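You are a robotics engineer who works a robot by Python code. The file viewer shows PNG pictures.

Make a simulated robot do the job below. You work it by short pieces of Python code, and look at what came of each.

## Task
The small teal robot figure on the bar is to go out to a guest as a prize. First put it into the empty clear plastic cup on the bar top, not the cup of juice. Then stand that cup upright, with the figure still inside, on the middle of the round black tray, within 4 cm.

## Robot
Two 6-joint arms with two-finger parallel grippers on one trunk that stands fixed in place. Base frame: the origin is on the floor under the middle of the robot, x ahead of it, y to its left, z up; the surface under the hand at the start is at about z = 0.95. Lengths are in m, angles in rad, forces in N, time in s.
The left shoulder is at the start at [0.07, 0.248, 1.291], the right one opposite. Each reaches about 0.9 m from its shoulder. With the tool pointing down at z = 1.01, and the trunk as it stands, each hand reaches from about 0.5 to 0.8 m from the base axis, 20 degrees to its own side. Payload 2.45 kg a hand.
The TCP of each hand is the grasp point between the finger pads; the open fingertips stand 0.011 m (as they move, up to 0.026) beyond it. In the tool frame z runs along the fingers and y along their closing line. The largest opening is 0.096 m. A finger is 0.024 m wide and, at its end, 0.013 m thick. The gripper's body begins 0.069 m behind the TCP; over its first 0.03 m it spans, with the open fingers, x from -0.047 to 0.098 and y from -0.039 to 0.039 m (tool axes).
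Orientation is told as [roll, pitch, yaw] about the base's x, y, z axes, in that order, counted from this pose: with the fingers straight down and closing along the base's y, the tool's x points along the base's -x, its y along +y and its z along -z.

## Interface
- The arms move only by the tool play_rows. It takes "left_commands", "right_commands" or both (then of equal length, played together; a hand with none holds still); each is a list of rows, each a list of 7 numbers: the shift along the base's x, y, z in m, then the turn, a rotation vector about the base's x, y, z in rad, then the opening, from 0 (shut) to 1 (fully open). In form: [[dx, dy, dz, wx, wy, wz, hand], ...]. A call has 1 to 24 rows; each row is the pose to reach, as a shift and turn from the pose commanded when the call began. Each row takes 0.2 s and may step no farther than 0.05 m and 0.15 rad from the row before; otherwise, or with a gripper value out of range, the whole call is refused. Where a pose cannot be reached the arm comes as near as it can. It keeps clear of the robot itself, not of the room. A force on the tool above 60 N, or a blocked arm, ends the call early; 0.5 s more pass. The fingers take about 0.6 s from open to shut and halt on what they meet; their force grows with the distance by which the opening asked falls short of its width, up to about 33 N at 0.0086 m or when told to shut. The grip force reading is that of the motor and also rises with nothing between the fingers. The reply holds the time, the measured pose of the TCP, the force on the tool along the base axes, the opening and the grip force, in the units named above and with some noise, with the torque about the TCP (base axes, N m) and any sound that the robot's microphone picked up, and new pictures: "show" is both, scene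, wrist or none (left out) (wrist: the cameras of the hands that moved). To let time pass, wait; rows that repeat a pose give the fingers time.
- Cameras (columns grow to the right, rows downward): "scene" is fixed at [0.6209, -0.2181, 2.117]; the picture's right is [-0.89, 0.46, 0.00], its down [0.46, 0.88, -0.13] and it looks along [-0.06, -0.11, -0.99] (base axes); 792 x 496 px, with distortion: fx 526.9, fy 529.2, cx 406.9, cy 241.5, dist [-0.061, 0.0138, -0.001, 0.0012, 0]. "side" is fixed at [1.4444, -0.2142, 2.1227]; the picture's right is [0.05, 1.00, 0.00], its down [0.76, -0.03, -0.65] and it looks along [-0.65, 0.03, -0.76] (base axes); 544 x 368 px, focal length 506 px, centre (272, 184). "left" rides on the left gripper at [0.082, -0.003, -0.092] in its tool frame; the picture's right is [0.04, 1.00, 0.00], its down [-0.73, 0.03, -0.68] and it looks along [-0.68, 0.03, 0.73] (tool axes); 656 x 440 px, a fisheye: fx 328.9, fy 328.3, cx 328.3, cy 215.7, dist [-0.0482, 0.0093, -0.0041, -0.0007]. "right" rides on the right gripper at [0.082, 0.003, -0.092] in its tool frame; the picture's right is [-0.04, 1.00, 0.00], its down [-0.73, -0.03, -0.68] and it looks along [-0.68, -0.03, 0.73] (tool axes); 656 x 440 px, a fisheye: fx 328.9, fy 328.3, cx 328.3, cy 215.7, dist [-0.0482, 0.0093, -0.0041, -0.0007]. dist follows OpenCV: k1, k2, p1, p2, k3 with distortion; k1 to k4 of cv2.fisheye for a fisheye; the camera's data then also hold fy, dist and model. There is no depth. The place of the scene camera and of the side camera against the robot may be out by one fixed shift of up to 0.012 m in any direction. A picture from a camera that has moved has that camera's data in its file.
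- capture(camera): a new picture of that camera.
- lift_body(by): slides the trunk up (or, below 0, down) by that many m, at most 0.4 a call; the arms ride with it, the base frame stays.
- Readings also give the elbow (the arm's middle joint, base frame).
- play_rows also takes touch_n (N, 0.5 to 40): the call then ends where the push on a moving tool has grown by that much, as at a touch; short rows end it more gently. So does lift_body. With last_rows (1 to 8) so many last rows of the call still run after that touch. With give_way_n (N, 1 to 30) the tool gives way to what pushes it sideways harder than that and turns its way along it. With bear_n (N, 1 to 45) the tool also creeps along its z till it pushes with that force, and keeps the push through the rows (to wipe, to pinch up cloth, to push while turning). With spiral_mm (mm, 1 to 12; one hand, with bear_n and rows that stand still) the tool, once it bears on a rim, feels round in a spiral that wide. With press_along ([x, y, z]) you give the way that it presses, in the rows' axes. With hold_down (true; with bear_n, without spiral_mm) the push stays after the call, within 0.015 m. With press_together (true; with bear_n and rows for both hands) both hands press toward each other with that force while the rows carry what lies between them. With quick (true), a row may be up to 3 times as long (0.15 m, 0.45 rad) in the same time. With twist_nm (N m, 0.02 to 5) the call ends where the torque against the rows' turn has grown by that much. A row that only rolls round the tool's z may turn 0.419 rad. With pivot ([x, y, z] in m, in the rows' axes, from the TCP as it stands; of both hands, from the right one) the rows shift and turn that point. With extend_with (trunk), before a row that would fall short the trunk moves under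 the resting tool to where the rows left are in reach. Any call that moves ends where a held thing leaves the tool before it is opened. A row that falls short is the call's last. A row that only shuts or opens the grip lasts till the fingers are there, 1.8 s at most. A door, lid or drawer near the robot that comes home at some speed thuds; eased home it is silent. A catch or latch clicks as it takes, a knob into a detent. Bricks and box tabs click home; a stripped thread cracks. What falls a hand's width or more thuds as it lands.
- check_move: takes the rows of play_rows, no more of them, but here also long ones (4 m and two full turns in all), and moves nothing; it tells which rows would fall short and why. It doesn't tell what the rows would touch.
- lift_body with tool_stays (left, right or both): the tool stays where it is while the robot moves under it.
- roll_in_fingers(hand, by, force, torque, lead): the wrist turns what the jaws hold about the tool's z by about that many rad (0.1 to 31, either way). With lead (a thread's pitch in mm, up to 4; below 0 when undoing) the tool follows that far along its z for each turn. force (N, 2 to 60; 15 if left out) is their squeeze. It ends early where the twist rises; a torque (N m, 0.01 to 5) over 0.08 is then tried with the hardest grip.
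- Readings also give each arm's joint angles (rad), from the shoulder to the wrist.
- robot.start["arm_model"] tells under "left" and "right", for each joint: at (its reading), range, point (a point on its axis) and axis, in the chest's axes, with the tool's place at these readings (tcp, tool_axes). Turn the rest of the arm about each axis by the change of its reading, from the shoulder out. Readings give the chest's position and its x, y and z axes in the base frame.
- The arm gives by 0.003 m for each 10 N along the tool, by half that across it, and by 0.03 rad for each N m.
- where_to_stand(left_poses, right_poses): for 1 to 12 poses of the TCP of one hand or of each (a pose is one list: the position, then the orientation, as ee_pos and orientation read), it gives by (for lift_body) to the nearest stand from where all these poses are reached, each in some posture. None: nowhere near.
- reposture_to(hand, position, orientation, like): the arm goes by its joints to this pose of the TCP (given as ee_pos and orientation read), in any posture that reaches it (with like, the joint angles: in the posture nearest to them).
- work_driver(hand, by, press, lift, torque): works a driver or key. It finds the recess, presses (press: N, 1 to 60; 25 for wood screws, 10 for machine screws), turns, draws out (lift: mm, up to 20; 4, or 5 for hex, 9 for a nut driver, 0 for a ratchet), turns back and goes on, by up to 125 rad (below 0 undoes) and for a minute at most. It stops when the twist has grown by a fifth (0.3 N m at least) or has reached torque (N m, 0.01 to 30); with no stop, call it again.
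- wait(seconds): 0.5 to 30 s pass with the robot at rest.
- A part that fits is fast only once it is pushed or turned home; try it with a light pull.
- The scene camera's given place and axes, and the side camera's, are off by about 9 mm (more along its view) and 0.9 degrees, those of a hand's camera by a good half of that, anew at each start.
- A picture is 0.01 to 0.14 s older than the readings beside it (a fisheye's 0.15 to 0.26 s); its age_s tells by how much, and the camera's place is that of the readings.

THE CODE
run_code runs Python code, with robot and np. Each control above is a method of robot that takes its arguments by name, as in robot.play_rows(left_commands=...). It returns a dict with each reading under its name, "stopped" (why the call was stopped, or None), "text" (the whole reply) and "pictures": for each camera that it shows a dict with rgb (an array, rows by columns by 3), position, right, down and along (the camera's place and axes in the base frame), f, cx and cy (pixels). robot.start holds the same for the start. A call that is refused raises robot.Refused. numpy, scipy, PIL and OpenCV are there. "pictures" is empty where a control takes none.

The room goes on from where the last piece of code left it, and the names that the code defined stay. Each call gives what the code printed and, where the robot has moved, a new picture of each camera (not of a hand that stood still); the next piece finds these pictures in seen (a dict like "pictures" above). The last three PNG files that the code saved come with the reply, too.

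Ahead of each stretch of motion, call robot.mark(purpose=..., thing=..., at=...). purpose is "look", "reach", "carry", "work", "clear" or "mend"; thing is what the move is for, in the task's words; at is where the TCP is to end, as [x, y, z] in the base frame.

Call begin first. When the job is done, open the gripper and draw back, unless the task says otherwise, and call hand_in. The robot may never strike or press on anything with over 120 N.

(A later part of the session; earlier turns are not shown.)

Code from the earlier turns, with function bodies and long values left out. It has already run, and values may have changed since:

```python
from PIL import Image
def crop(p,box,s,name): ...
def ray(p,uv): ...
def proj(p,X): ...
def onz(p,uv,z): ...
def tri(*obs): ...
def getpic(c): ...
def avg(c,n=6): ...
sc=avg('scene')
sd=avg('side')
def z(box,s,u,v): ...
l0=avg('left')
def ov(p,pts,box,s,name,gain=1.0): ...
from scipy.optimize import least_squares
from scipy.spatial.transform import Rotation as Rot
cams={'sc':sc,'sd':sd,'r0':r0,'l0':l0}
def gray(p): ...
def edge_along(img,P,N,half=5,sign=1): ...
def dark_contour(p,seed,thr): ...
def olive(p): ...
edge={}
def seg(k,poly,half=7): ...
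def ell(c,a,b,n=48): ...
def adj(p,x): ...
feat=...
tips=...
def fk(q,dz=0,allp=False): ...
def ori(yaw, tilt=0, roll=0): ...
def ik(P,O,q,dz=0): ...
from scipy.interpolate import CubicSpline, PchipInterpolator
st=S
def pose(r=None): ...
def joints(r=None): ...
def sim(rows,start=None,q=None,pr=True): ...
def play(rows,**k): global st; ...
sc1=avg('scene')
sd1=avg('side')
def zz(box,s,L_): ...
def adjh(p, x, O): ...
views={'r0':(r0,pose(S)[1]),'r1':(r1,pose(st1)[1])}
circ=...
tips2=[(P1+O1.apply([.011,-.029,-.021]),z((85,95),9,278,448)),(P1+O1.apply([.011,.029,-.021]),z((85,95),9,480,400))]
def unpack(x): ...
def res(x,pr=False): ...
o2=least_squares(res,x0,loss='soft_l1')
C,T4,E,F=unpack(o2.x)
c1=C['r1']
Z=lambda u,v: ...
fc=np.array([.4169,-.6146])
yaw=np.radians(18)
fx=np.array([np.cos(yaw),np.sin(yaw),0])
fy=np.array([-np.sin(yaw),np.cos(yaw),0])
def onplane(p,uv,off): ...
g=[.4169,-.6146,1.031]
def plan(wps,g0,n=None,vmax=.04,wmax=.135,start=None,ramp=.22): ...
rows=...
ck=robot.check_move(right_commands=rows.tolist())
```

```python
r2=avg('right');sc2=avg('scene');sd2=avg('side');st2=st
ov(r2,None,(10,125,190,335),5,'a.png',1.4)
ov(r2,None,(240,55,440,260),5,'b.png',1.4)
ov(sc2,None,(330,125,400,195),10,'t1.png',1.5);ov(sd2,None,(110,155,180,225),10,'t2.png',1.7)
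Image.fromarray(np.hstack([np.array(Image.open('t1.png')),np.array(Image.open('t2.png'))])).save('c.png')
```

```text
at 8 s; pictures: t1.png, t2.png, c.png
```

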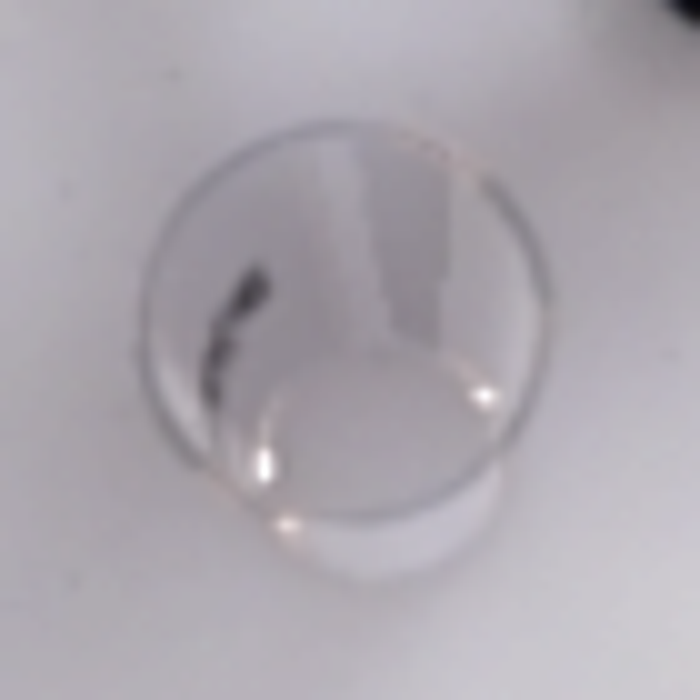

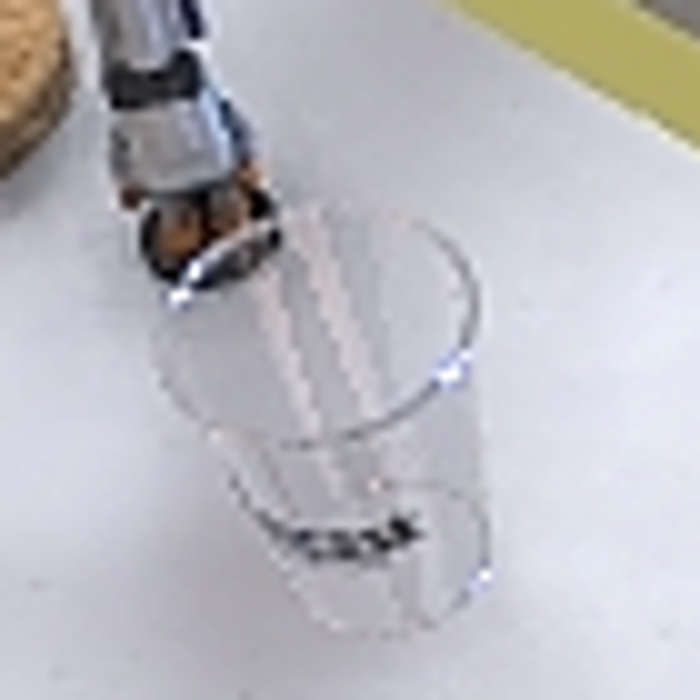

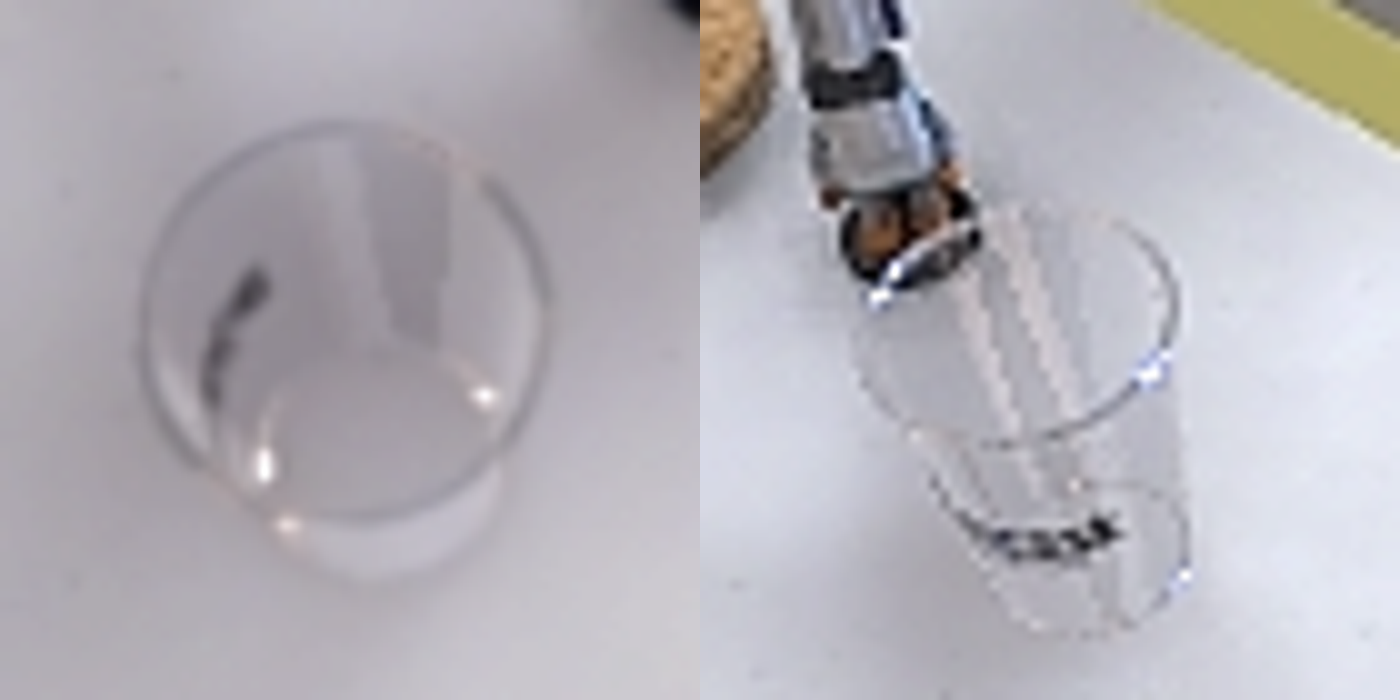

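View /workdir/runs/start0/a.png

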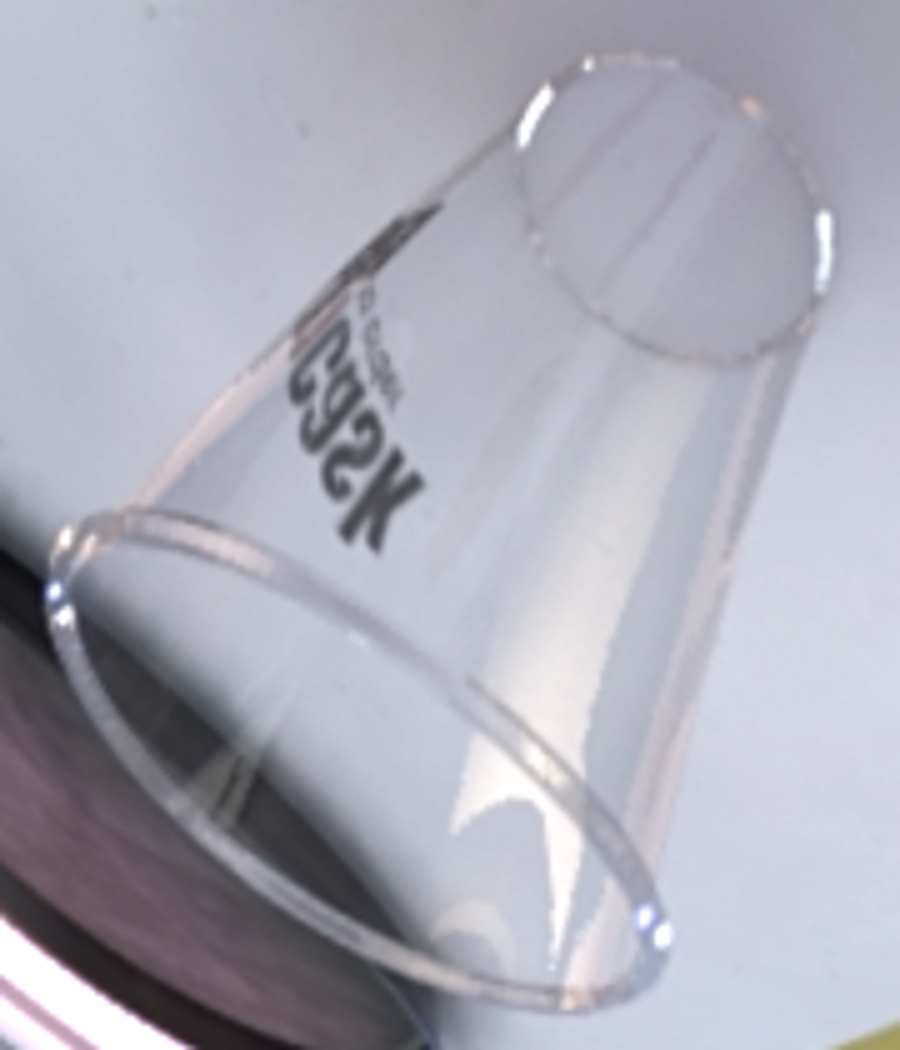

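View /workdir/runs/start0/b.png

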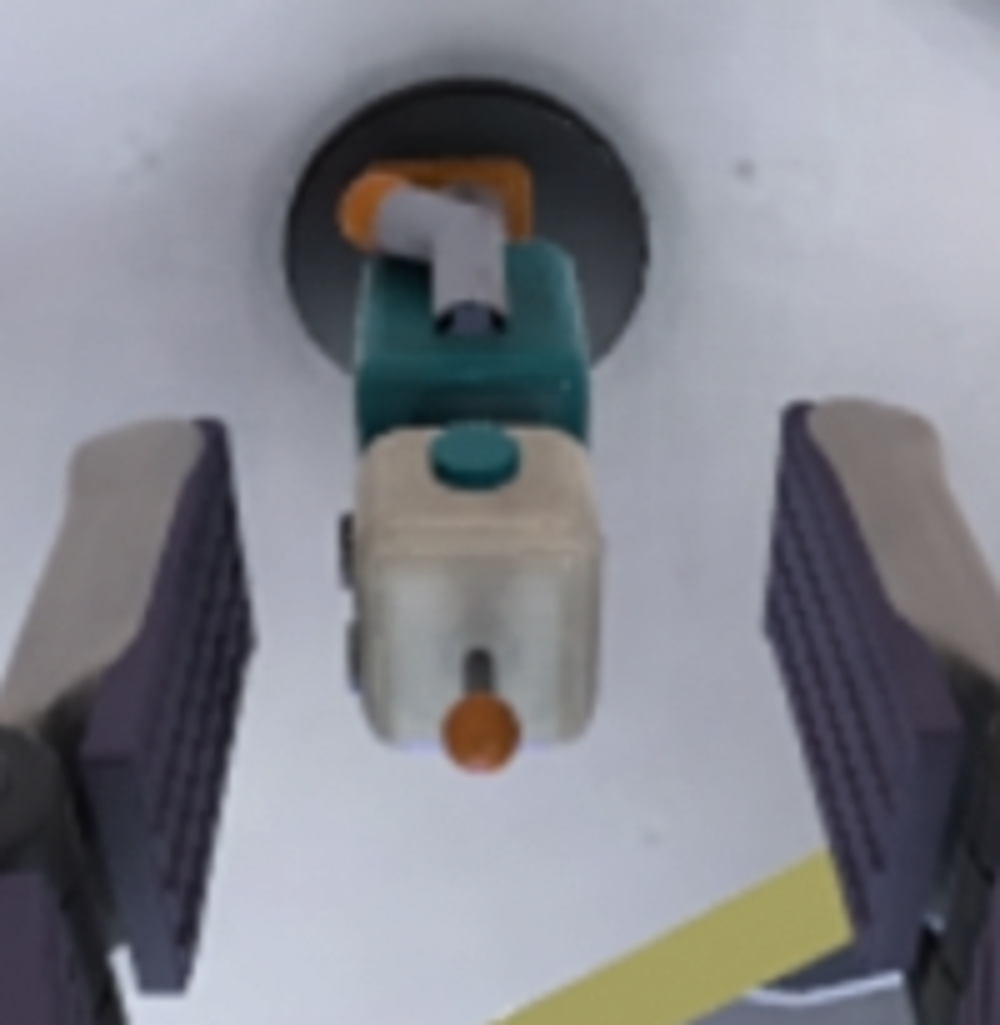

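```python
views['r2']=(r2,pose(st2)[1]);cams['r2']=r2
circ['cb'].pop('r0',None)
circ['fb']['r2']=zz((240,55),5,[(470,79),(380,100),(310,165),(284,245),(300,320),(345,372),(560,105),(625,170),(650,245),(635,315),(595,362)])
feat['ant']['r2']=z((240,55),5,481,733)
circ['rim2']={'r2':zz((10,125),5,[(60,595),(66,540),(130,524),(230,550),(350,618),(460,690),(545,765),(620,870),(660,935),(640,982),(570,998),(450,980),(330,925),(220,845),(130,750),(80,675)]),
 'sc':zz((330,125),10,[(340,125),(470,172),(548,310),(500,450),(350,519),(195,465),(143,330),(200,180)]),
 'sd':zz((110,155),10,[(180,295),(240,235),(440,230),(478,300),(450,372),(380,428),(300,445),(215,432),(165,385)])}
circ['cb2']={'r2':zz((10,125),5,[(630,57),(750,105),(822,230),(812,315),(735,361),(600,315),(535,235),(522,140),(560,80)]),
 'sc':zz((330,125),10,[(380,580),(498,480),(263,465),(380,345)]),
 'sd':zz((110,155),10,[(490,545),(430,485),(440,622),(370,638)])}
# pad tip corners (pixels) : left near, right near, left far, right far
padpx=zz((240,55),5,[(222,420),(784,403),(258,640),(765,628)])
def unpack(x):
    C={'sc':adj(sc,x[:6]),'sd':adj(sd,x[6:12]),'l0':adj(l0,x[18:24])}
    for k,(p,O) in views.items(): C[k]=adjh(p,x[12:18],O)
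    return C,x[24:48].reshape(6,4),x[48:51],x[51:63].reshape(-1,3),x[63:]
P2,O2=pose(st2)
def res(x,pr=False):
    C,T,E,F,G=unpack(x);r={}
    for i in range(4):
        s=(0.009,0.010) if i<2 else (0.003,0.005)
        r['prior%d'%i]=np.r_[x[6*i:6*i+3]/s[0],x[6*i+3:6*i+6]/s[1]]
    for (n,o),t in zip(circ.items(),T):
        for k,uv in o.items():
            P=onz(C[k],uv,t[2]);sg=np.linalg.norm(t[:3]-C[k]['position'])/C[k]['f']*(2 if n=='tray' or k=='r2' else 1)
            r[n+k]=(np.linalg.norm(P[:,:2]-t[:2],axis=1)-t[3])/sg
    for k in('sc','sd','r0','r1'):
        P=onz(C[k],edge[k],E[2]); r['e'+k]=(P[:,0]*np.cos(E[0])+P[:,1]*np.sin(E[0])-E[1])/0.008
    for (n,o),X in zip(feat.items(),F):
        for k,uv in o.items(): r[n+k]=(proj(C[k],X)[0]-uv)/(2 if n=='estop' else 1)
    r['flat']=np.array([(F[0,2]-F[1,2])/0.002,(T[1,2]-F[0,2]-.002)/.002,(T[2,2]-F[0,2]-.003)/.002])
    r['vert']=np.r_[T[0,:2]-T[1,:2],T[2,:2]-F[2,:2],T[4,:2]-T[5,:2]]/.001
    r['same']=np.r_[T[0,2:]-T[4,2:],T[1,2:]-T[5,2:]]/.0005
    r['tips']=np.concatenate([(proj(C['sd'],X)[0]-uv)/0.8 for X,uv in tips+tips2])
    w=st2['right_width']/2
    pc=np.array([[-G[0],-w,-G[1]],[-G[0],w,-G[1]],[G[0],-w,-G[1]],[G[0],w,-G[1]]])
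    r['pads']=((proj(C['r2'],P2+O2.apply(pc))-padpx)/1.5).ravel()
    if pr:
        for k,v in r.items(): print(k,np.sqrt(np.mean(v**2)).round(2),end='; ')
    return np.concatenate(list(r.values()))
x0=np.r_[o2.x[:40],.54,-.54,1.052,.042,.54,-.54,.946,.027,o2.x[40:],.011,.023]
o3=least_squares(res,x0,loss='soft_l1')
C,T6,E,F,G=unpack(o3.x);print(o3.x[:24].reshape(4,6),T6,E,F,G,o3.cost,sep='\n');res(o3.x,True)
cov=np.linalg.inv(o3.jac.T@o3.jac);print('\n',np.sqrt(np.diag(cov))[24:])
print('figure in hand frame',O2.inv().apply(F[2]-P2),O2.inv().apply(T6[2,:3]-P2))
```

```text
[[-0.003  -0.0058 -0.0101 -0.0066  0.0045 -0.0044]
 [-0.0019 -0.0057 -0.0204 -0.0104 -0.009   0.0027]
 [ 0.0029 -0.0058  0.0027 -0.0002 -0.0014  0.0029]
 [ 0.0053 -0.0141  0.0004  0.0093  0.003   0.0004]]
[[ 0.4608 -0.5106  1.0551  0.0419]
 [ 0.4606 -0.5107  0.9489  0.0273]
 [ 0.4216 -0.6158  0.9497  0.0211]
 [ 0.8799 -0.2583  0.9697  0.175 ]
 [ 0.5489 -0.5463  1.0552  0.0421]
 [ 0.549  -0.5464  0.9489  0.0274]]
[-0.702   0.5981  0.9398]
[[ 0.6593 -0.6627  0.9467]
 [ 0.8705  0.038   0.947 ]
 [ 0.4213 -0.6159  1.0362]
 [ 0.1697  0.1497  0.2601]]
[0.0119 0.0259]
43.31542225135314
prior0 0.66; prior1 1.12; prior2 1.0; prior3 2.19; rimr1 0.83; rimr0 0.27; rimsc 0.14; rimsd 0.2; cbr1 0.43; cbsc 0.31; cbsd 0.42; fbr1 0.48; fbsc 0.35; fbsd 0.18; fbr2 0.4; traysc 0.14; traysd 0.36; trayr0 0.21; trayl0 0.46; rim2r2 0.51; rim2sc 0.34; rim2sd 0.31; cb2r2 0.24; cb2sc 0.31; cb2sd 0.18; esc 0.46; esd 0.56; er0 0.16; er1 0.34; stainsc 0.06; stainsd 0.55; stainr0 0.39; ninesc 0.14; ninesd 0.19; antsc 0.15; antsd 0.05; antr0 0.65; antr1 0.57; antr2 0.41; estopsc 0.08; estopsd 0.24; estopr1 0.15; flat 0.09; vert 0.16; same 0.23; tips 0.44; pads 0.67; 
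 [0.0006 0.0006 0.002  0.0002 0.0007 0.0008 0.0022 0.0003 0.0005 0.0005
 0.0025 0.0003 0.0013 0.0012 0.0025 0.0006 0.0007 0.0008 0.002  0.0003
 0.0007 0.0009 0.0022 0.0004 0.0038 0.0015 0.0038 0.0016 0.0021 0.0025
 0.0024 0.0023 0.0031 0.0005 0.0006 0.0022 0.0074 0.0082 0.0161 0.0004
 0.0023]
figure in hand frame [-0.0019 -0.0034  0.0046] [-0.0019 -0.0036 -0.0819]
at 8 s; pictures: none, as the robot has not moved
```

```python
g=np.array([.4213,-.6158,1.0322]);P,O=pose();d=g-P
robot.mark(purpose='reach',thing='small teal robot figure',at=g.tolist())
rows=[np.r_[d*.7,0,0,0,.036/.096],np.r_[d,0,0,0,.027/.096],np.r_[d,0,0,0,.020/.096],np.r_[d,0,0,0,.014/.096]]
play(rows)
r3=avg('right',3);ov(r3,None,(240,55,440,260),5,'b.png',1.4)
```

```text
time_s: 9.6
left_ee_pos: [0.5635, 0.2464, 1.2642]
left_orientation: [0.0, 0.001, -0.001]
left_wrist_force: [0.2, -0.2, -0.7]
left_mean force: [-0.13, -0.51, 0.22]
left_torque: [-0.01, 0.02, 0.0]
left_width: 0.0961
left_finger_force: 0.1
left_joint angles: [2.646, 0.003, 0.0, 1.611, -0.002, -1.033, 0.0]
left_elbow: [0.2763, 0.2483, 1.6087]
right_ee_pos: [0.4236, -0.6138, 1.0324]
right_orientation: [-0.001, -0.003, 1.824]
right_wrist_force: [-0.8, -0.2, 1.0]
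right_mean force: [-0.2, -0.45, 0.94]
right_torque: [-0.07, -0.02, -0.02]
right_width: 0.0201
right_finger_force: 20.9
right_joint angles: [2.765, 1.349, 0.0, 1.677, -1.393, -1.171, -1.712]
right_elbow: [0.1291, -0.6156, 1.3533]
right joints allow a turn about the tool's z of: [4.712, -1.222]
trunk travel left (down, up): [-0.775, 0.065]
chest position: [0.0052, -0.0021, 1.2904]
chest axes: [[1.0, 0.0, -0.003], [0.0, 1.0, 0.0017], [0.003, -0.0017, 1.0]]
at 10 s; pictures: scene, right, side, b.png
```

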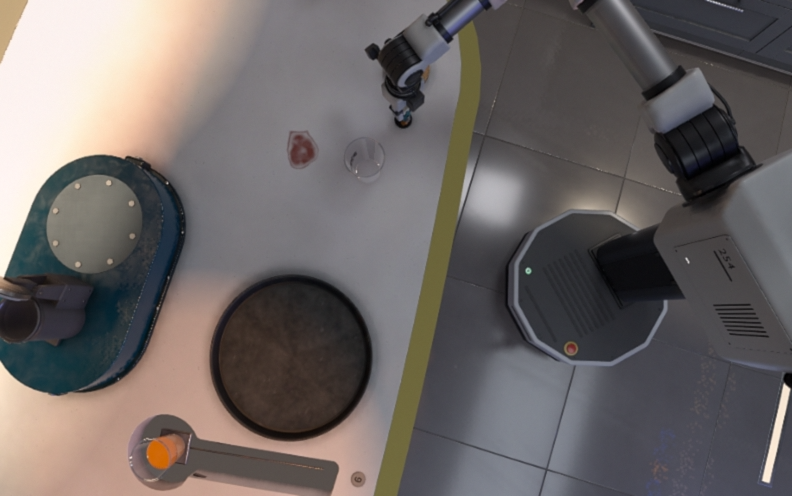

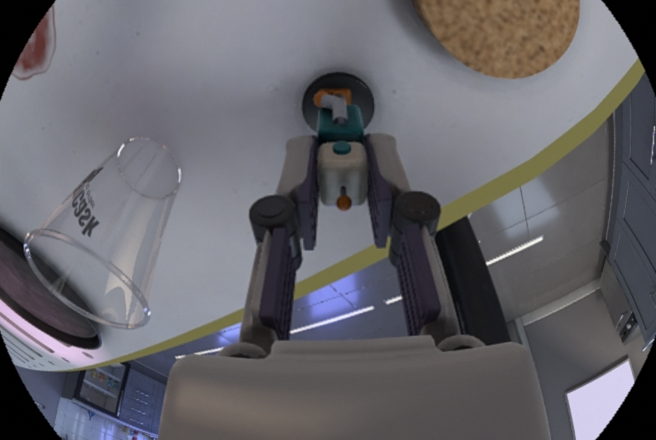

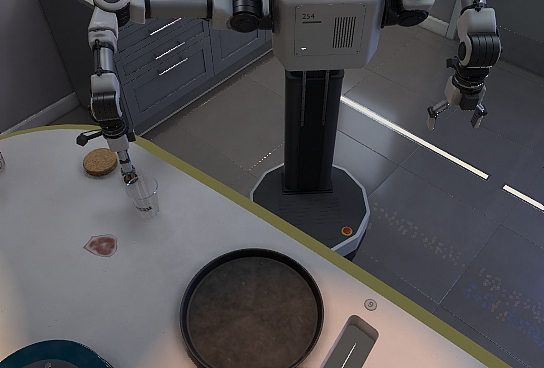

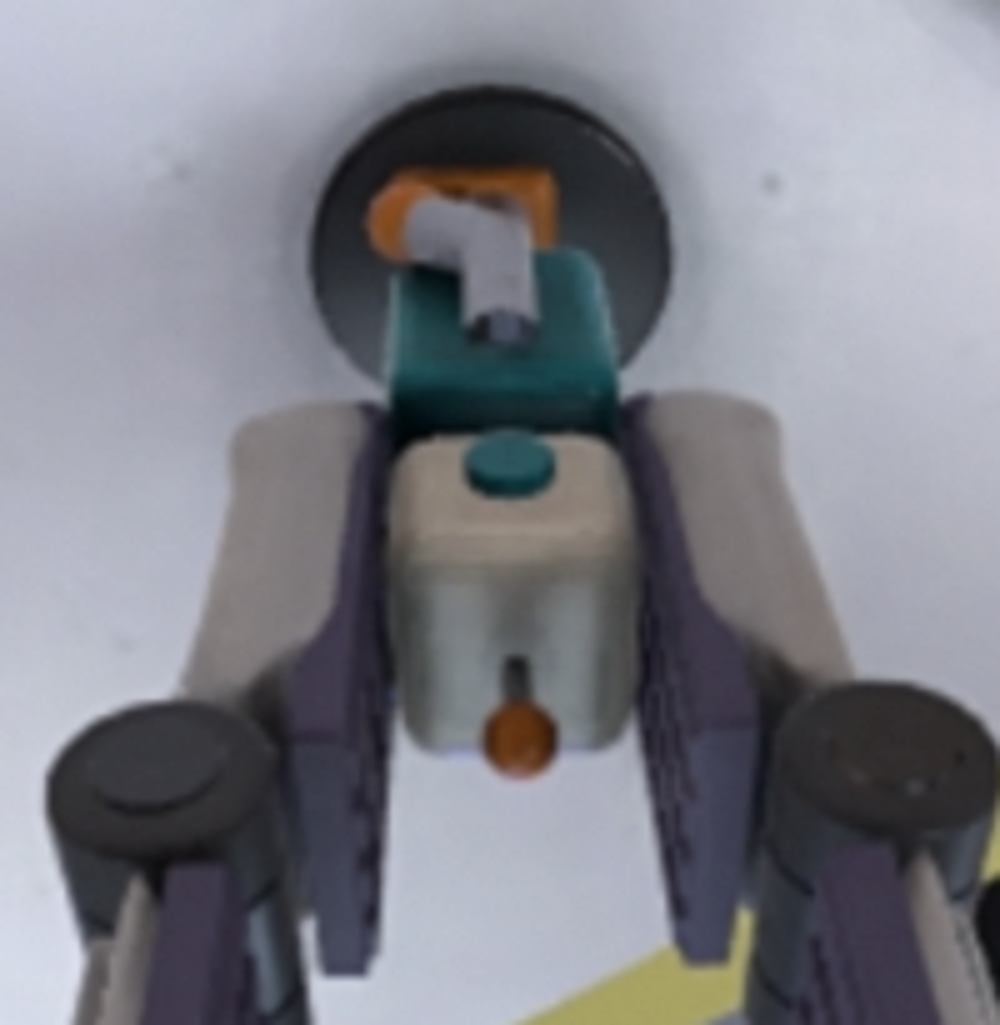

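```python
cupxy=np.array([.549,-.5463])
tgt=[*cupxy,1.155]
P,O=pose()
rows=plan([([.4265,-.612,1.075],O,.014),([.449,-.598,1.138],O,.014),([.495,-.574,1.168],O,.014),(tgt,O,.014)],.014,vmax=.03)
sim(rows)
ck=robot.check_move(right_commands=rows.tolist());print(ck['text'])
if 'would fall short' not in ck['text']:
    robot.mark(purpose='carry',thing='small teal robot figure',at=tgt)
    play(rows)
```

```text
[ 0.4238 -0.6137  1.0413] [ 2.76  1.33  1.66 -1.36 -1.17 -1.73] 0.0 0.009 0.0
[ 0.4253 -0.6128  1.0633] [ 2.83  1.33  1.67 -1.36 -1.23 -1.73] 0.0 0.022 0.0
[ 0.4295 -0.6101  1.0919] [ 2.87  1.29  1.66 -1.32 -1.27 -1.73] 0.0 0.029 0.0
[ 0.4385 -0.6044  1.1188] [ 2.86  1.21  1.65 -1.23 -1.26 -1.75] 0.0 0.029 0.0
[ 0.4526 -0.5959  1.1426] [ 2.82  1.1   1.62 -1.11 -1.22 -1.78] 0.0 0.029 0.0
[ 0.4729 -0.5853  1.1602] [ 2.75  0.98  1.57 -0.98 -1.17 -1.82] 0.0 0.029 0.0
[ 0.4975 -0.5727  1.168 ] [ 2.66  0.88  1.51 -0.85 -1.13 -1.87] 0.0 0.029 0.0
[ 0.5231 -0.5595  1.1655] [ 2.57  0.78  1.45 -0.73 -1.08 -1.92] 0.0 0.029 0.0
[ 0.5419 -0.5499  1.159 ] [ 2.5   0.73  1.41 -0.65 -1.06 -1.95] 0.0 0.022 0.0
[ 0.549  -0.5463  1.155 ] [ 2.47  0.71  1.39 -0.62 -1.04 -1.96] 0.0 0.009 0.0
every row is in reach
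time_s: 12.1
left_ee_pos: [0.5634, 0.2461, 1.2644]
left_orientation: [0.002, 0.001, -0.001]
left_wrist_force: [-1.2, 0.7, -0.1]
left_torque: [0.01, -0.04, 0.0]
left_width: 0.0961
left_finger_force: 0.1
left_joint angles: [2.649, 0.002, 0.0, 1.616, -0.002, -1.031, 0.0]
left_elbow: [0.2744, 0.2473, 1.6067]
right_ee_pos: [0.5482, -0.5474, 1.1556]
right_orientation: [0.002, -0.006, 1.823]
right_wrist_force: [-1.1, -0.5, -0.9]
right_torque: [0.0, -0.01, -0.01]
right_width: 0.0201
right_finger_force: 20.9
right_joint angles: [2.498, 0.716, 0.0, 1.414, -0.646, -1.047, -1.944]
right_elbow: [0.2639, -0.496, 1.4971]
right joints allow a turn about the tool's z of: [4.887, -1.047]
trunk travel left (down, up): [-0.775, 0.065]
chest position: [0.0055, -0.0015, 1.2909]
chest axes: [[1.0, 0.0, -0.0038], [0.0, 1.0, 0.0015], [0.0038, -0.0015, 1.0]]
at 12 s; pictures: scene, right, side
```

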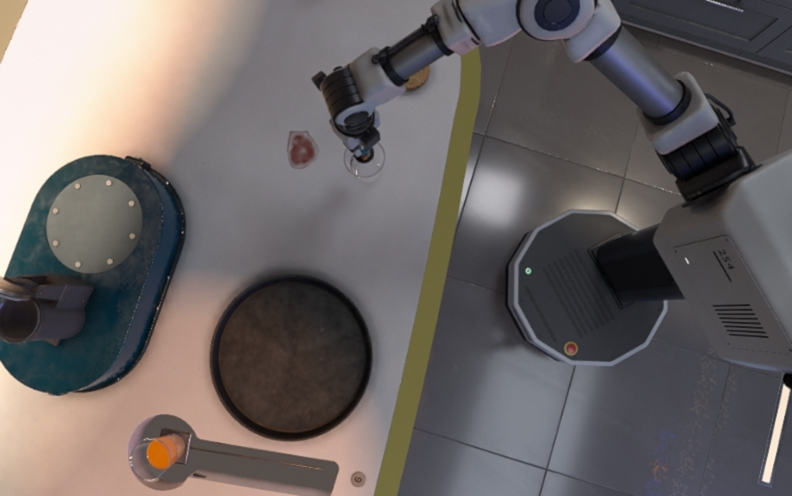

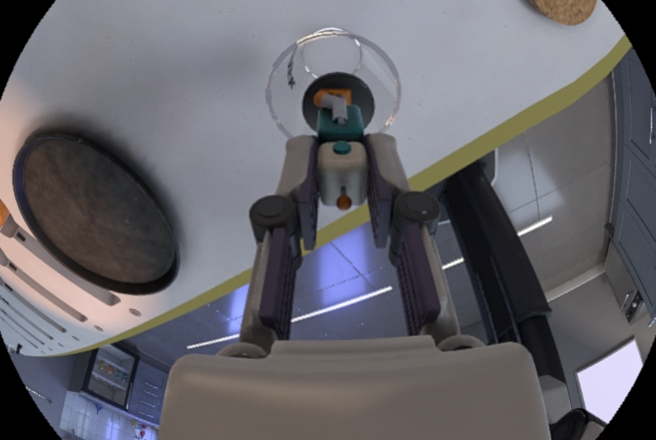

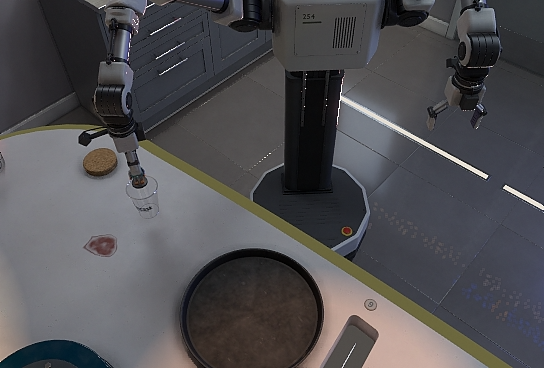

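```python
r4=avg('right',4);st4=st
hx=o3.x[12:18]
c4=adjh(r4,hx,pose()[1])
def circle(t,n=40):
    a=np.linspace(0,2*np.pi,n,endpoint=False);return np.stack([t[0]+t[3]*np.cos(a),t[1]+t[3]*np.sin(a),np.full(n,t[2])],1)
ov(c4,np.vstack([circle(T6[4]),circle(T6[5])]),(255,15,415,160),6,'a.png',1.3)
def fitc(c,uv,zc,r=None):
    P=onz(c,uv,zc)[:,:2]
    o=least_squares(lambda x:np.linalg.norm(P-x[:2],axis=1)-(r or x[2]),np.r_[P.mean(0),.03]);return o.x,np.abs(o.fun).max()
c3=adjh(r3,hx,O)
```

```text
at 12 s; pictures: a.png
```

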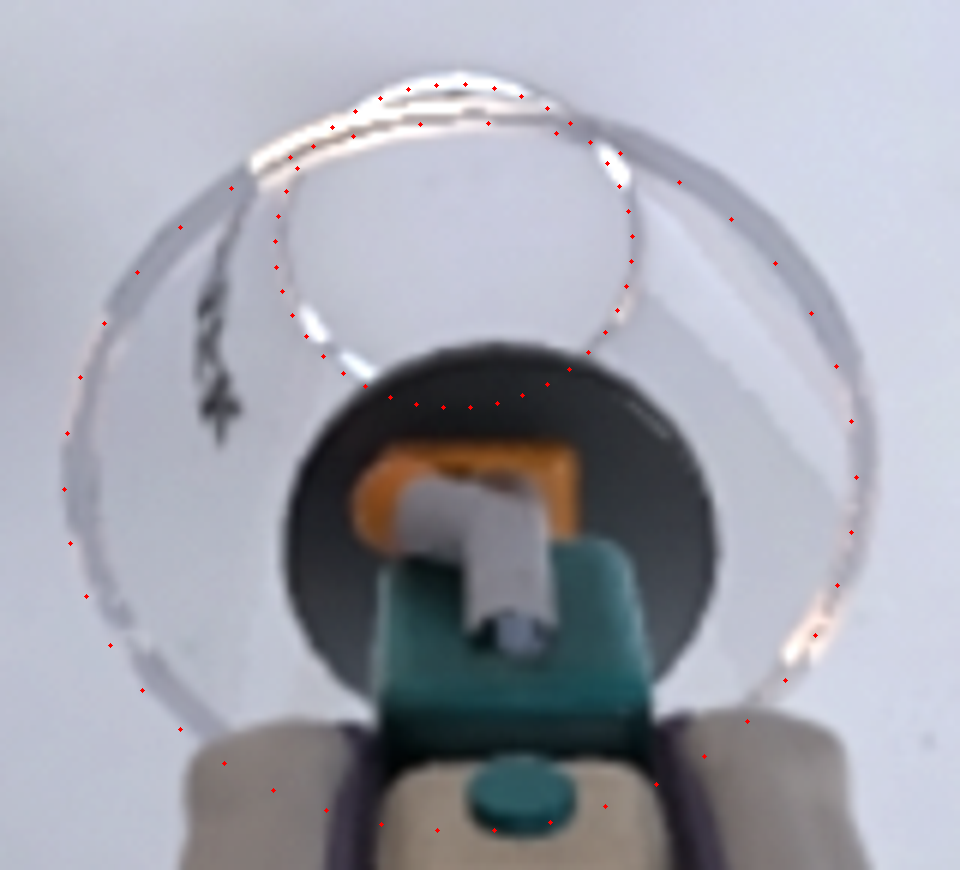

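```python
b=(255,15)
rim=zz(b,6,[(78,480),(90,370),(125,295),(200,205),(300,145),(450,113),(600,128),(700,180),(790,265),(850,370),(865,470),(845,580),(808,645),(150,665),(105,590)])
cb=zz(b,6,[(460,80),(380,100),(283,240),(314,325),(357,365),(622,310),(638,240),(615,165),(530,95)])
fb=zz(b,6,[(500,342),(400,365),(320,435),(282,545),(300,635),(360,700),(600,365),(680,440),(719,545),(700,635),(660,688)])
P,O=pose()
print(P,fitc(c4,rim,1.0552),fitc(c4,cb,.9489),fitc(c4,fb,.9497+P[2]-1.0324))
```

```text
[ 0.5482 -0.5474  1.1556] (array([ 0.5482, -0.5482,  0.0416]), np.float64(0.0004824369326267078)) (array([ 0.5479, -0.5476,  0.0269]), np.float64(0.0004898023116319851)) (array([ 0.5457, -0.5486,  0.0217]), np.float64(0.0007566300805565106))
at 12 s; pictures: none, as the robot has not moved
```

```python
P,O=pose();xy=P[:2]+[.0018,.0003]
robot.mark(purpose='carry',thing='small teal robot figure',at=[*xy,1.034])
rows=plan([([*xy,1.12],O,.014),([*xy,1.046],O,.014)],.014,vmax=.022)
play(rows)
if not st['stopped'] and abs(st['right_wrist_force'][2])<2.5:
    play([[0,0,-.003*i,0,0,0,.014/.096] for i in range(1,6)],touch_n=2.0)
r5=avg('right',3);ov(r5,None,(190,30,490,270),4,'a.png',1.3)
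```

```text
time_s: 13.9
left_ee_pos: [0.5638, 0.2462, 1.2641]
left_orientation: [0.002, 0.001, -0.001]
left_wrist_force: [-0.6, -0.8, 0.0]
left_torque: [-0.03, -0.03, -0.03]
left_width: 0.0961
left_finger_force: 0.1
left_joint angles: [2.649, 0.002, 0.0, 1.616, -0.002, -1.031, 0.0]
left_elbow: [0.2744, 0.2473, 1.6067]
right_ee_pos: [0.5499, -0.5469, 1.0447]
right_orientation: [0.002, -0.006, 1.823]
right_wrist_force: [-0.4, -0.2, -0.2]
right_torque: [-0.01, 0.01, 0.01]
right_width: 0.0201
right_finger_force: 21.0
right_joint angles: [2.276, 0.723, 0.0, 1.429, -0.623, -0.815, -1.957]
right_elbow: [0.3047, -0.4938, 1.4521]
right joints allow a turn about the tool's z of: [4.887, -1.047]
trunk travel left (down, up): [-0.775, 0.065]
chest position: [0.0058, -0.0015, 1.2909]
chest axes: [[1.0, 0.0, -0.0041], [0.0, 1.0, 0.0015], [0.0041, -0.0015, 1.0]]
time_s: 15.5
left_ee_pos: [0.564, 0.246, 1.2641]
left_orientation: [0.002, 0.001, -0.001]
left_wrist_force: [-0.3, 0.6, 0.5]
left_torque: [-0.01, -0.01, -0.01]
left_width: 0.0961
left_finger_force: 0.1
left_joint angles: [2.649, 0.002, 0.0, 1.614, -0.002, -1.031, 0.0]
left_elbow: [0.2744, 0.2473, 1.6067]
right_ee_pos: [0.5488, -0.5467, 1.0353]
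right_orientation: [0.002, -0.006, 1.823]
right_wrist_force: [-0.6, -0.3, 0.4]
right_torque: [0.01, 0.03, 0.0]
right_width: 0.0201
right_finger_force: 21.0
right_joint angles: [2.255, 0.719, 0.0, 1.428, -0.616, -0.796, -1.96]
right_elbow: [0.3073, -0.4969, 1.4443]
right joints allow a turn about the tool's z of: [4.887, -1.047]
trunk travel left (down, up): [-0.775, 0.065]
chest position: [0.0058, -0.0016, 1.2908]
chest axes: [[1.0, 0.0, -0.004], [0.0, 1.0, 0.0015], [0.004, -0.0015, 1.0]]
stopped in row 5 (right hand): the force on the tool changed by as much as was asked; the commanded pose now lies on the row's line, as far along as the tool got
at 15 s; pictures: scene, right, side, a.png
```

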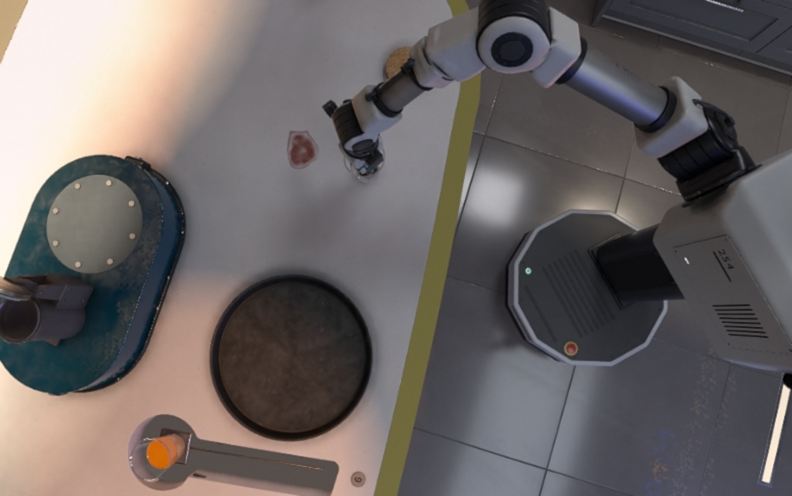

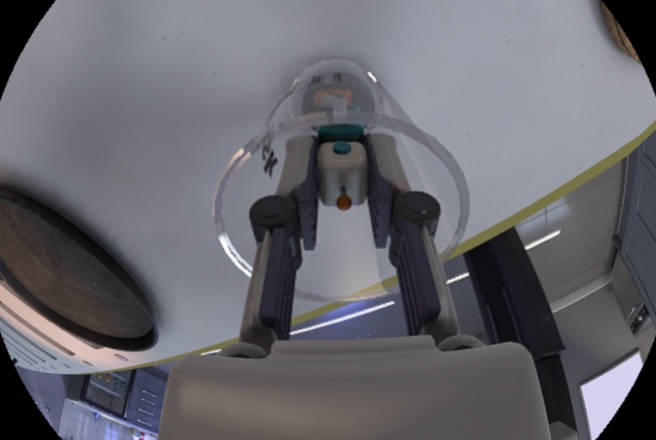

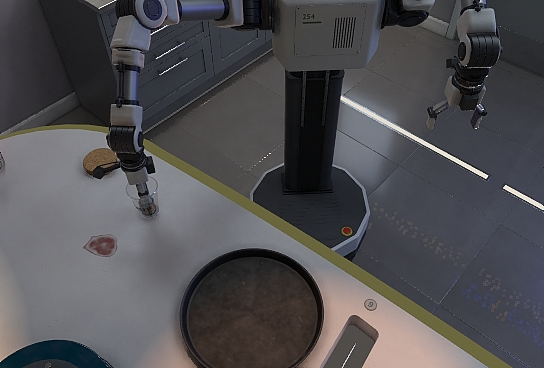

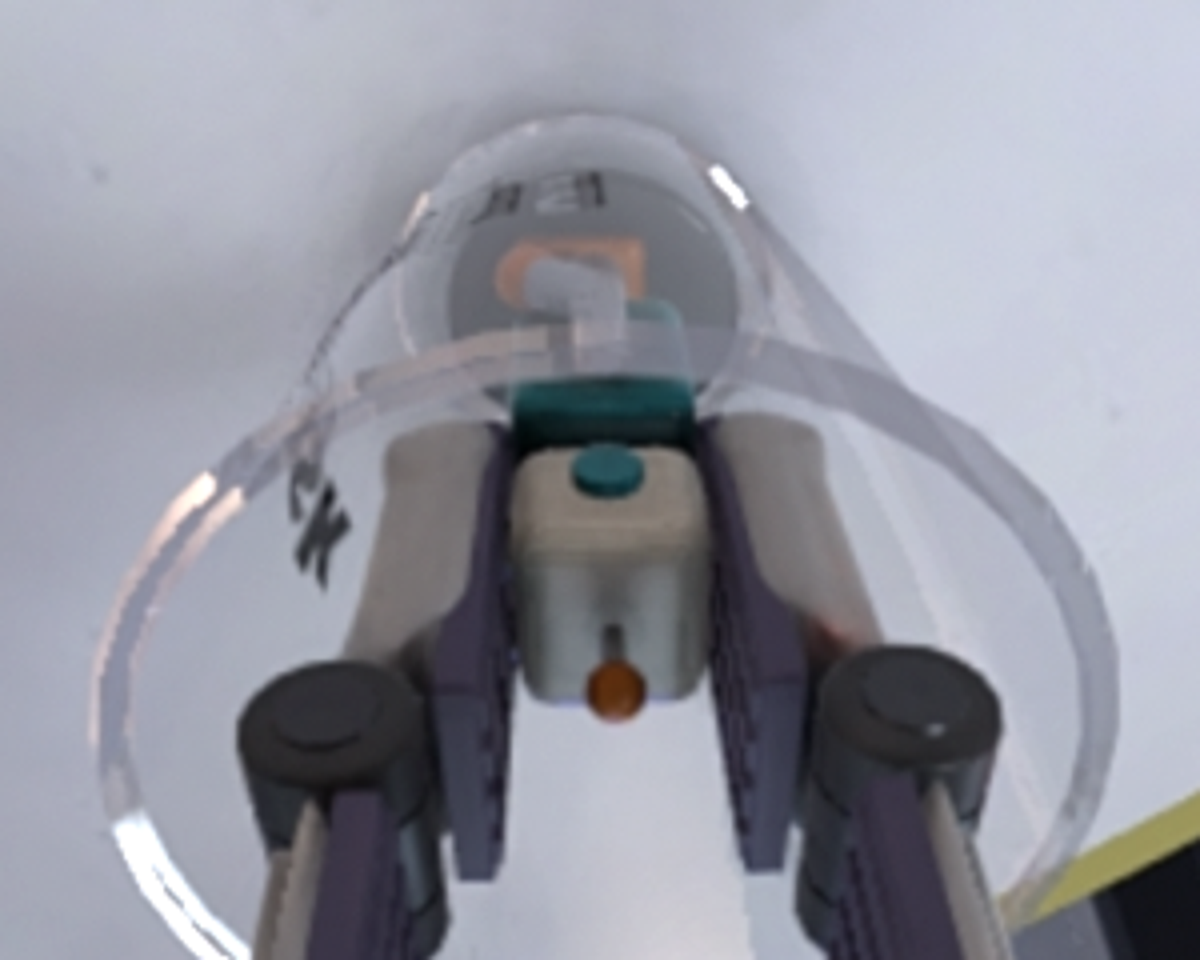

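```python
def side(phi,th): return ori(phi+180,-th)
cupP=np.array([.548,-.5475,1.016]);trP=np.array([.880,-.2583,1.022])
for th in(55,60,65):
    for phi in(-75,-65,-55,-45):
        O_=side(phi,th);a=O_.apply([0,0,-1])
        print('cup',th,phi,ik(cupP,O_,np.array([2,.5,1.9,-2.3,-1,-.4]))[0].round(2),ik(cupP-a*.07,O_,np.array([2,.5,1.9,-2.3,-1,-.4]))[0].round(2),round(np.degrees((O_*pose()[1].inv()).magnitude())))
    for phi in(-30,-20):
        q,e=ik(trP,side(phi,th),np.array([1.6,0,.7,-1.7,-.4,-1.2]));print('tray',th,phi,q.round(2),round(e,4))
```

```text
cup 55 -75 [ 2.06  0.42  1.79 -2.03 -1.   -0.36] [ 2.17  0.28  1.94 -1.92 -1.02 -0.31] 55
cup 55 -65 [ 2.09  0.49  1.88 -2.27 -1.01 -0.34] [ 2.21  0.38  2.06 -2.19 -1.06 -0.26] 56
cup 55 -55 [ 2.12  0.59  1.94 -2.51 -1.03 -0.36] [ 2.24  0.52  2.16 -2.45 -1.13 -0.31] 59
cup 55 -45 [ 2.16  0.71  1.99 -2.74 -1.02 -0.44] [ 2.3   0.72  2.22 -2.69 -1.17 -0.47] 63
tray 55 -30 [ 1.55 -0.11  0.45 -1.16 -0.56 -1.65] 0.0
tray 55 -20 [ 1.65 -0.07  0.67 -1.4  -0.34 -1.5 ] 0.0
cup 60 -75 [ 2.02  0.38  1.79 -2.06 -1.08 -0.29] [ 2.12  0.24  1.94 -1.94 -1.09 -0.23] 60
cup 60 -65 [ 2.05  0.46  1.88 -2.31 -1.1  -0.26] [ 2.15  0.33  2.07 -2.21 -1.15 -0.17] 61
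cup 60 -55 [ 2.08  0.56  1.95 -2.56 -1.13 -0.29] [ 2.18  0.48  2.17 -2.49 -1.23 -0.21] 63
cup 60 -45 [ 2.11  0.68  2.   -2.8  -1.13 -0.36] [ 2.22  0.68  2.23 -2.76 -1.29 -0.36] 67
tray 60 -30 [ 1.56 -0.12  0.52 -1.42 -0.55 -1.39] 0.0
tray 60 -20 [ 1.65 -0.08  0.73 -1.79 -0.37 -1.11] 0.0
cup 65 -75 [ 1.98  0.36  1.78 -2.08 -1.16 -0.24] [ 2.06  0.2   1.93 -1.95 -1.17 -0.16] 65
cup 65 -65 [ 2.    0.43  1.88 -2.33 -1.19 -0.21] [ 2.08  0.29  2.06 -2.22 -1.24 -0.1 ] 66
cup 65 -55 [ 2.03  0.53  1.95 -2.58 -1.23 -0.22] [ 2.11  0.43  2.17 -2.51 -1.34 -0.12] 68
cup 65 -45 [ 2.06  0.66  2.   -2.84 -1.24 -0.29] [ 2.14  0.63  2.24 -2.8  -1.41 -0.27] 71
tray 65 -30 [ 1.55 -0.13  0.56 -1.65 -0.58 -1.17] 0.0
tray 65 -20 [ 1.64 -0.09  0.76 -2.06 -0.44 -0.84] 0.0
at 15 s; pictures: none, as the robot has not moved
```

```python
P,O=pose();Og=side(-65,62);a=Og.apply([0,0,-1]);ah=np.array([a[0],a[1],0]);ah/=np.linalg.norm(ah)
from scipy.spatial.transform import Slerp
sl=Slerp([0,1],Rot.concatenate([O,Og]))
pre=cupP-a*.08
rows=plan([([*P[:2],1.065],O,.028),([*P[:2],1.092],O,.029),(np.r_[(P-ah*.025)[:2],1.112],sl(.35),.062),(np.r_[(P-ah*.06)[:2],1.092],sl(.75),.092),(pre,Og,.096)],.028,vmax=.025,wmax=.135,ramp=.15)
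sim(rows);print(len(rows),rows[:,6]*.096)
ck=robot.check_move(right_commands=rows.tolist());print(ck['text'])
robot.mark(purpose='clear',thing='small teal robot figure',at=[*P[:2],1.092])
play([[0,0,0,0,0,0,.028/.096]])
```

```text
[ 0.5488 -0.5467  1.043 ] [ 2.25  0.71  1.4  -0.59 -0.82 -1.98] 0.0 0.008 0.0
[ 0.5488 -0.5467  1.0621] [ 2.29  0.72  1.41 -0.61 -0.86 -1.97] 0.0 0.019 0.0
[ 0.5488 -0.5467  1.0862] [ 2.34  0.72  1.41 -0.62 -0.9  -1.96] 0.0 0.024 0.0
[ 0.5469 -0.5427  1.1024] [ 2.41  0.71  1.48 -0.74 -0.88 -1.86] 0.0 0.017 0.071
[ 0.5437 -0.5358  1.1082] [ 2.45  0.69  1.6  -0.94 -0.82 -1.67] 0.0 0.01 0.119
[ 0.5404 -0.5286  1.1113] [ 2.48  0.66  1.71 -1.16 -0.78 -1.46] 0.0 0.009 0.122
[ 0.5367 -0.5207  1.1117] [ 2.49  0.62  1.81 -1.38 -0.76 -1.22] 0.0 0.009 0.121
[ 0.5326 -0.5116  1.1085] [ 2.48  0.58  1.9  -1.6  -0.78 -0.98] 0.0 0.011 0.117
[ 0.5284 -0.5025  1.1028] [ 2.44  0.52  1.98 -1.79 -0.82 -0.76] 0.0 0.012 0.114
[ 0.5247 -0.4947  1.0954] [ 2.39  0.46  2.04 -1.95 -0.89 -0.55] 0.0 0.011 0.115
[ 0.5219 -0.4895  1.0858] [ 2.32  0.39  2.08 -2.07 -0.98 -0.38] 0.0 0.011 0.115
[ 0.5198 -0.4858  1.0718] [ 2.24  0.34  2.09 -2.15 -1.08 -0.24] 0.0 0.015 0.103
[ 0.5185 -0.4839  1.0589] [ 2.16  0.3   2.09 -2.19 -1.16 -0.15] 0.0 0.013 0.075
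[ 0.5181 -0.4835  1.0536] [ 2.13  0.29  2.09 -2.2  -1.19 -0.13] 0.0 0.005 0.029
14 [0.028  0.028  0.0286 0.0361 0.0463 0.0563 0.0658 0.0753 0.0841 0.0905
 0.0934 0.0952 0.0959 0.096 ]
every row is in reach
time_s: 16.0
left_ee_pos: [0.5639, 0.2462, 1.2642]
left_orientation: [0.002, 0.001, -0.001]
left_wrist_force: [0.5, -0.2, -0.5]
left_mean force: [-0.01, -0.21, -0.15]
left_torque: [0.02, 0.0, 0.0]
left_width: 0.0961
left_finger_force: 0.1
left_joint angles: [2.649, 0.002, 0.0, 1.616, -0.002, -1.031, 0.0]
left_elbow: [0.2744, 0.2473, 1.6067]
right_ee_pos: [0.5496, -0.5463, 1.0354]
right_orientation: [0.002, -0.008, 1.824]
right_wrist_force: [-0.5, -0.6, -0.3]
right_mean force: [-0.09, 0.04, -0.36]
right_torque: [0.02, 0.01, -0.02]
right_width: 0.0284
right_finger_force: 0.0
right_joint angles: [2.25, 0.717, 0.0, 1.422, -0.611, -0.798, -1.965]
right_elbow: [0.3088, -0.4971, 1.4446]
right joints allow a turn about the tool's z of: [4.887, -1.047]
trunk travel left (down, up): [-0.775, 0.065]
chest position: [0.0058, -0.0014, 1.2909]
chest axes: [[1.0, 0.0, -0.004], [0.0, 1.0, 0.0014], [0.004, -0.0014, 1.0]]
at 16 s; pictures: scene, right, side
```

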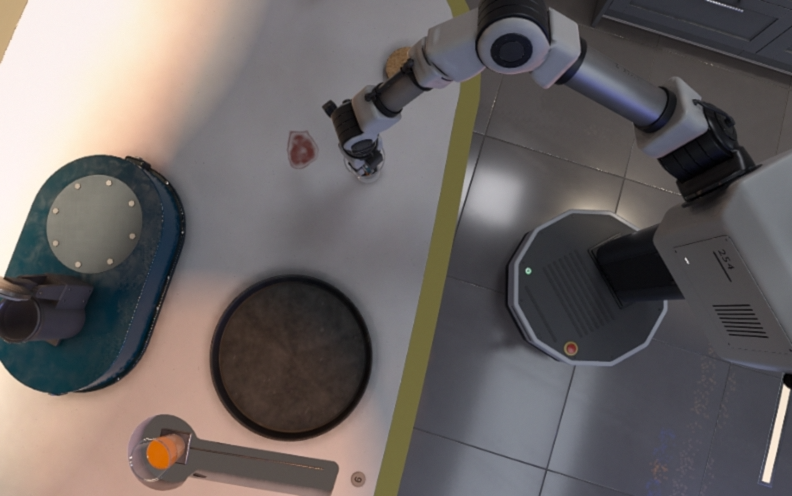

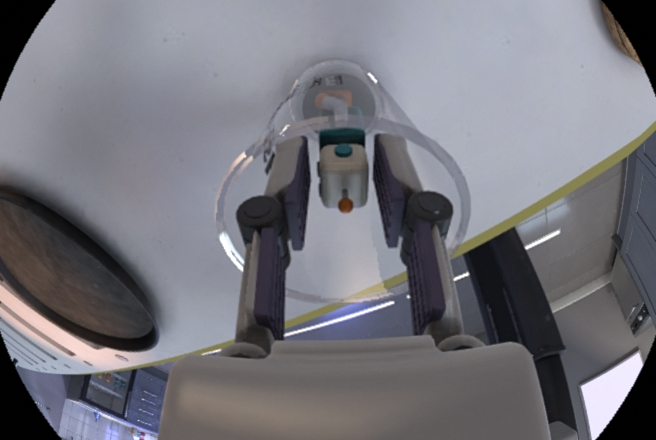

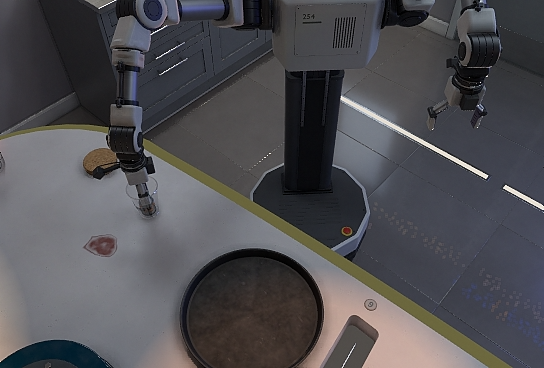

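```python
robot.mark(purpose='reach',thing='clear plastic cup with the figure',at=pre.tolist())
play(rows)
r6=avg('right',4);st6=st
c6=adjh(r6,hx,pose()[1])
ov(c6,np.vstack([circle([.548,-.5475,1.0552,.042]),circle([.548,-.5475,.9489,.0273])]),(200,60,480,340),4,'a.png',1.3)
```

```text
time_s: 20.0
left_ee_pos: [0.5636, 0.2467, 1.2642]
left_orientation: [0.0, 0.001, -0.001]
left_wrist_force: [-0.1, -0.1, 0.8]
left_torque: [0.01, -0.02, -0.01]
left_width: 0.0961
left_finger_force: 0.0
left_joint angles: [2.649, 0.0, 0.0, 1.616, 0.0, -1.031, 0.0]
left_elbow: [0.272, 0.2508, 1.6076]
right_ee_pos: [0.5195, -0.4838, 1.054]
right_orientation: [-0.001, 1.084, 2.008]
right_wrist_force: [0.3, 0.2, 0.0]
right_torque: [-0.04, -0.01, -0.01]
right_width: 0.0957
right_finger_force: 0.0
right_joint angles: [2.14, 0.284, 0.0, 2.101, -2.203, -1.197, -0.115]
right_elbow: [0.39, -0.3537, 1.4576]
right joints allow a turn about the tool's z of: [3.142, -2.793]
trunk travel left (down, up): [-0.775, 0.065]
chest position: [0.0051, -0.0012, 1.291]
chest axes: [[1.0, 0.0, -0.0039], [0.0, 1.0, 0.0007], [0.0039, -0.0007, 1.0]]
at 20 s; pictures: scene, right, side, a.png
```

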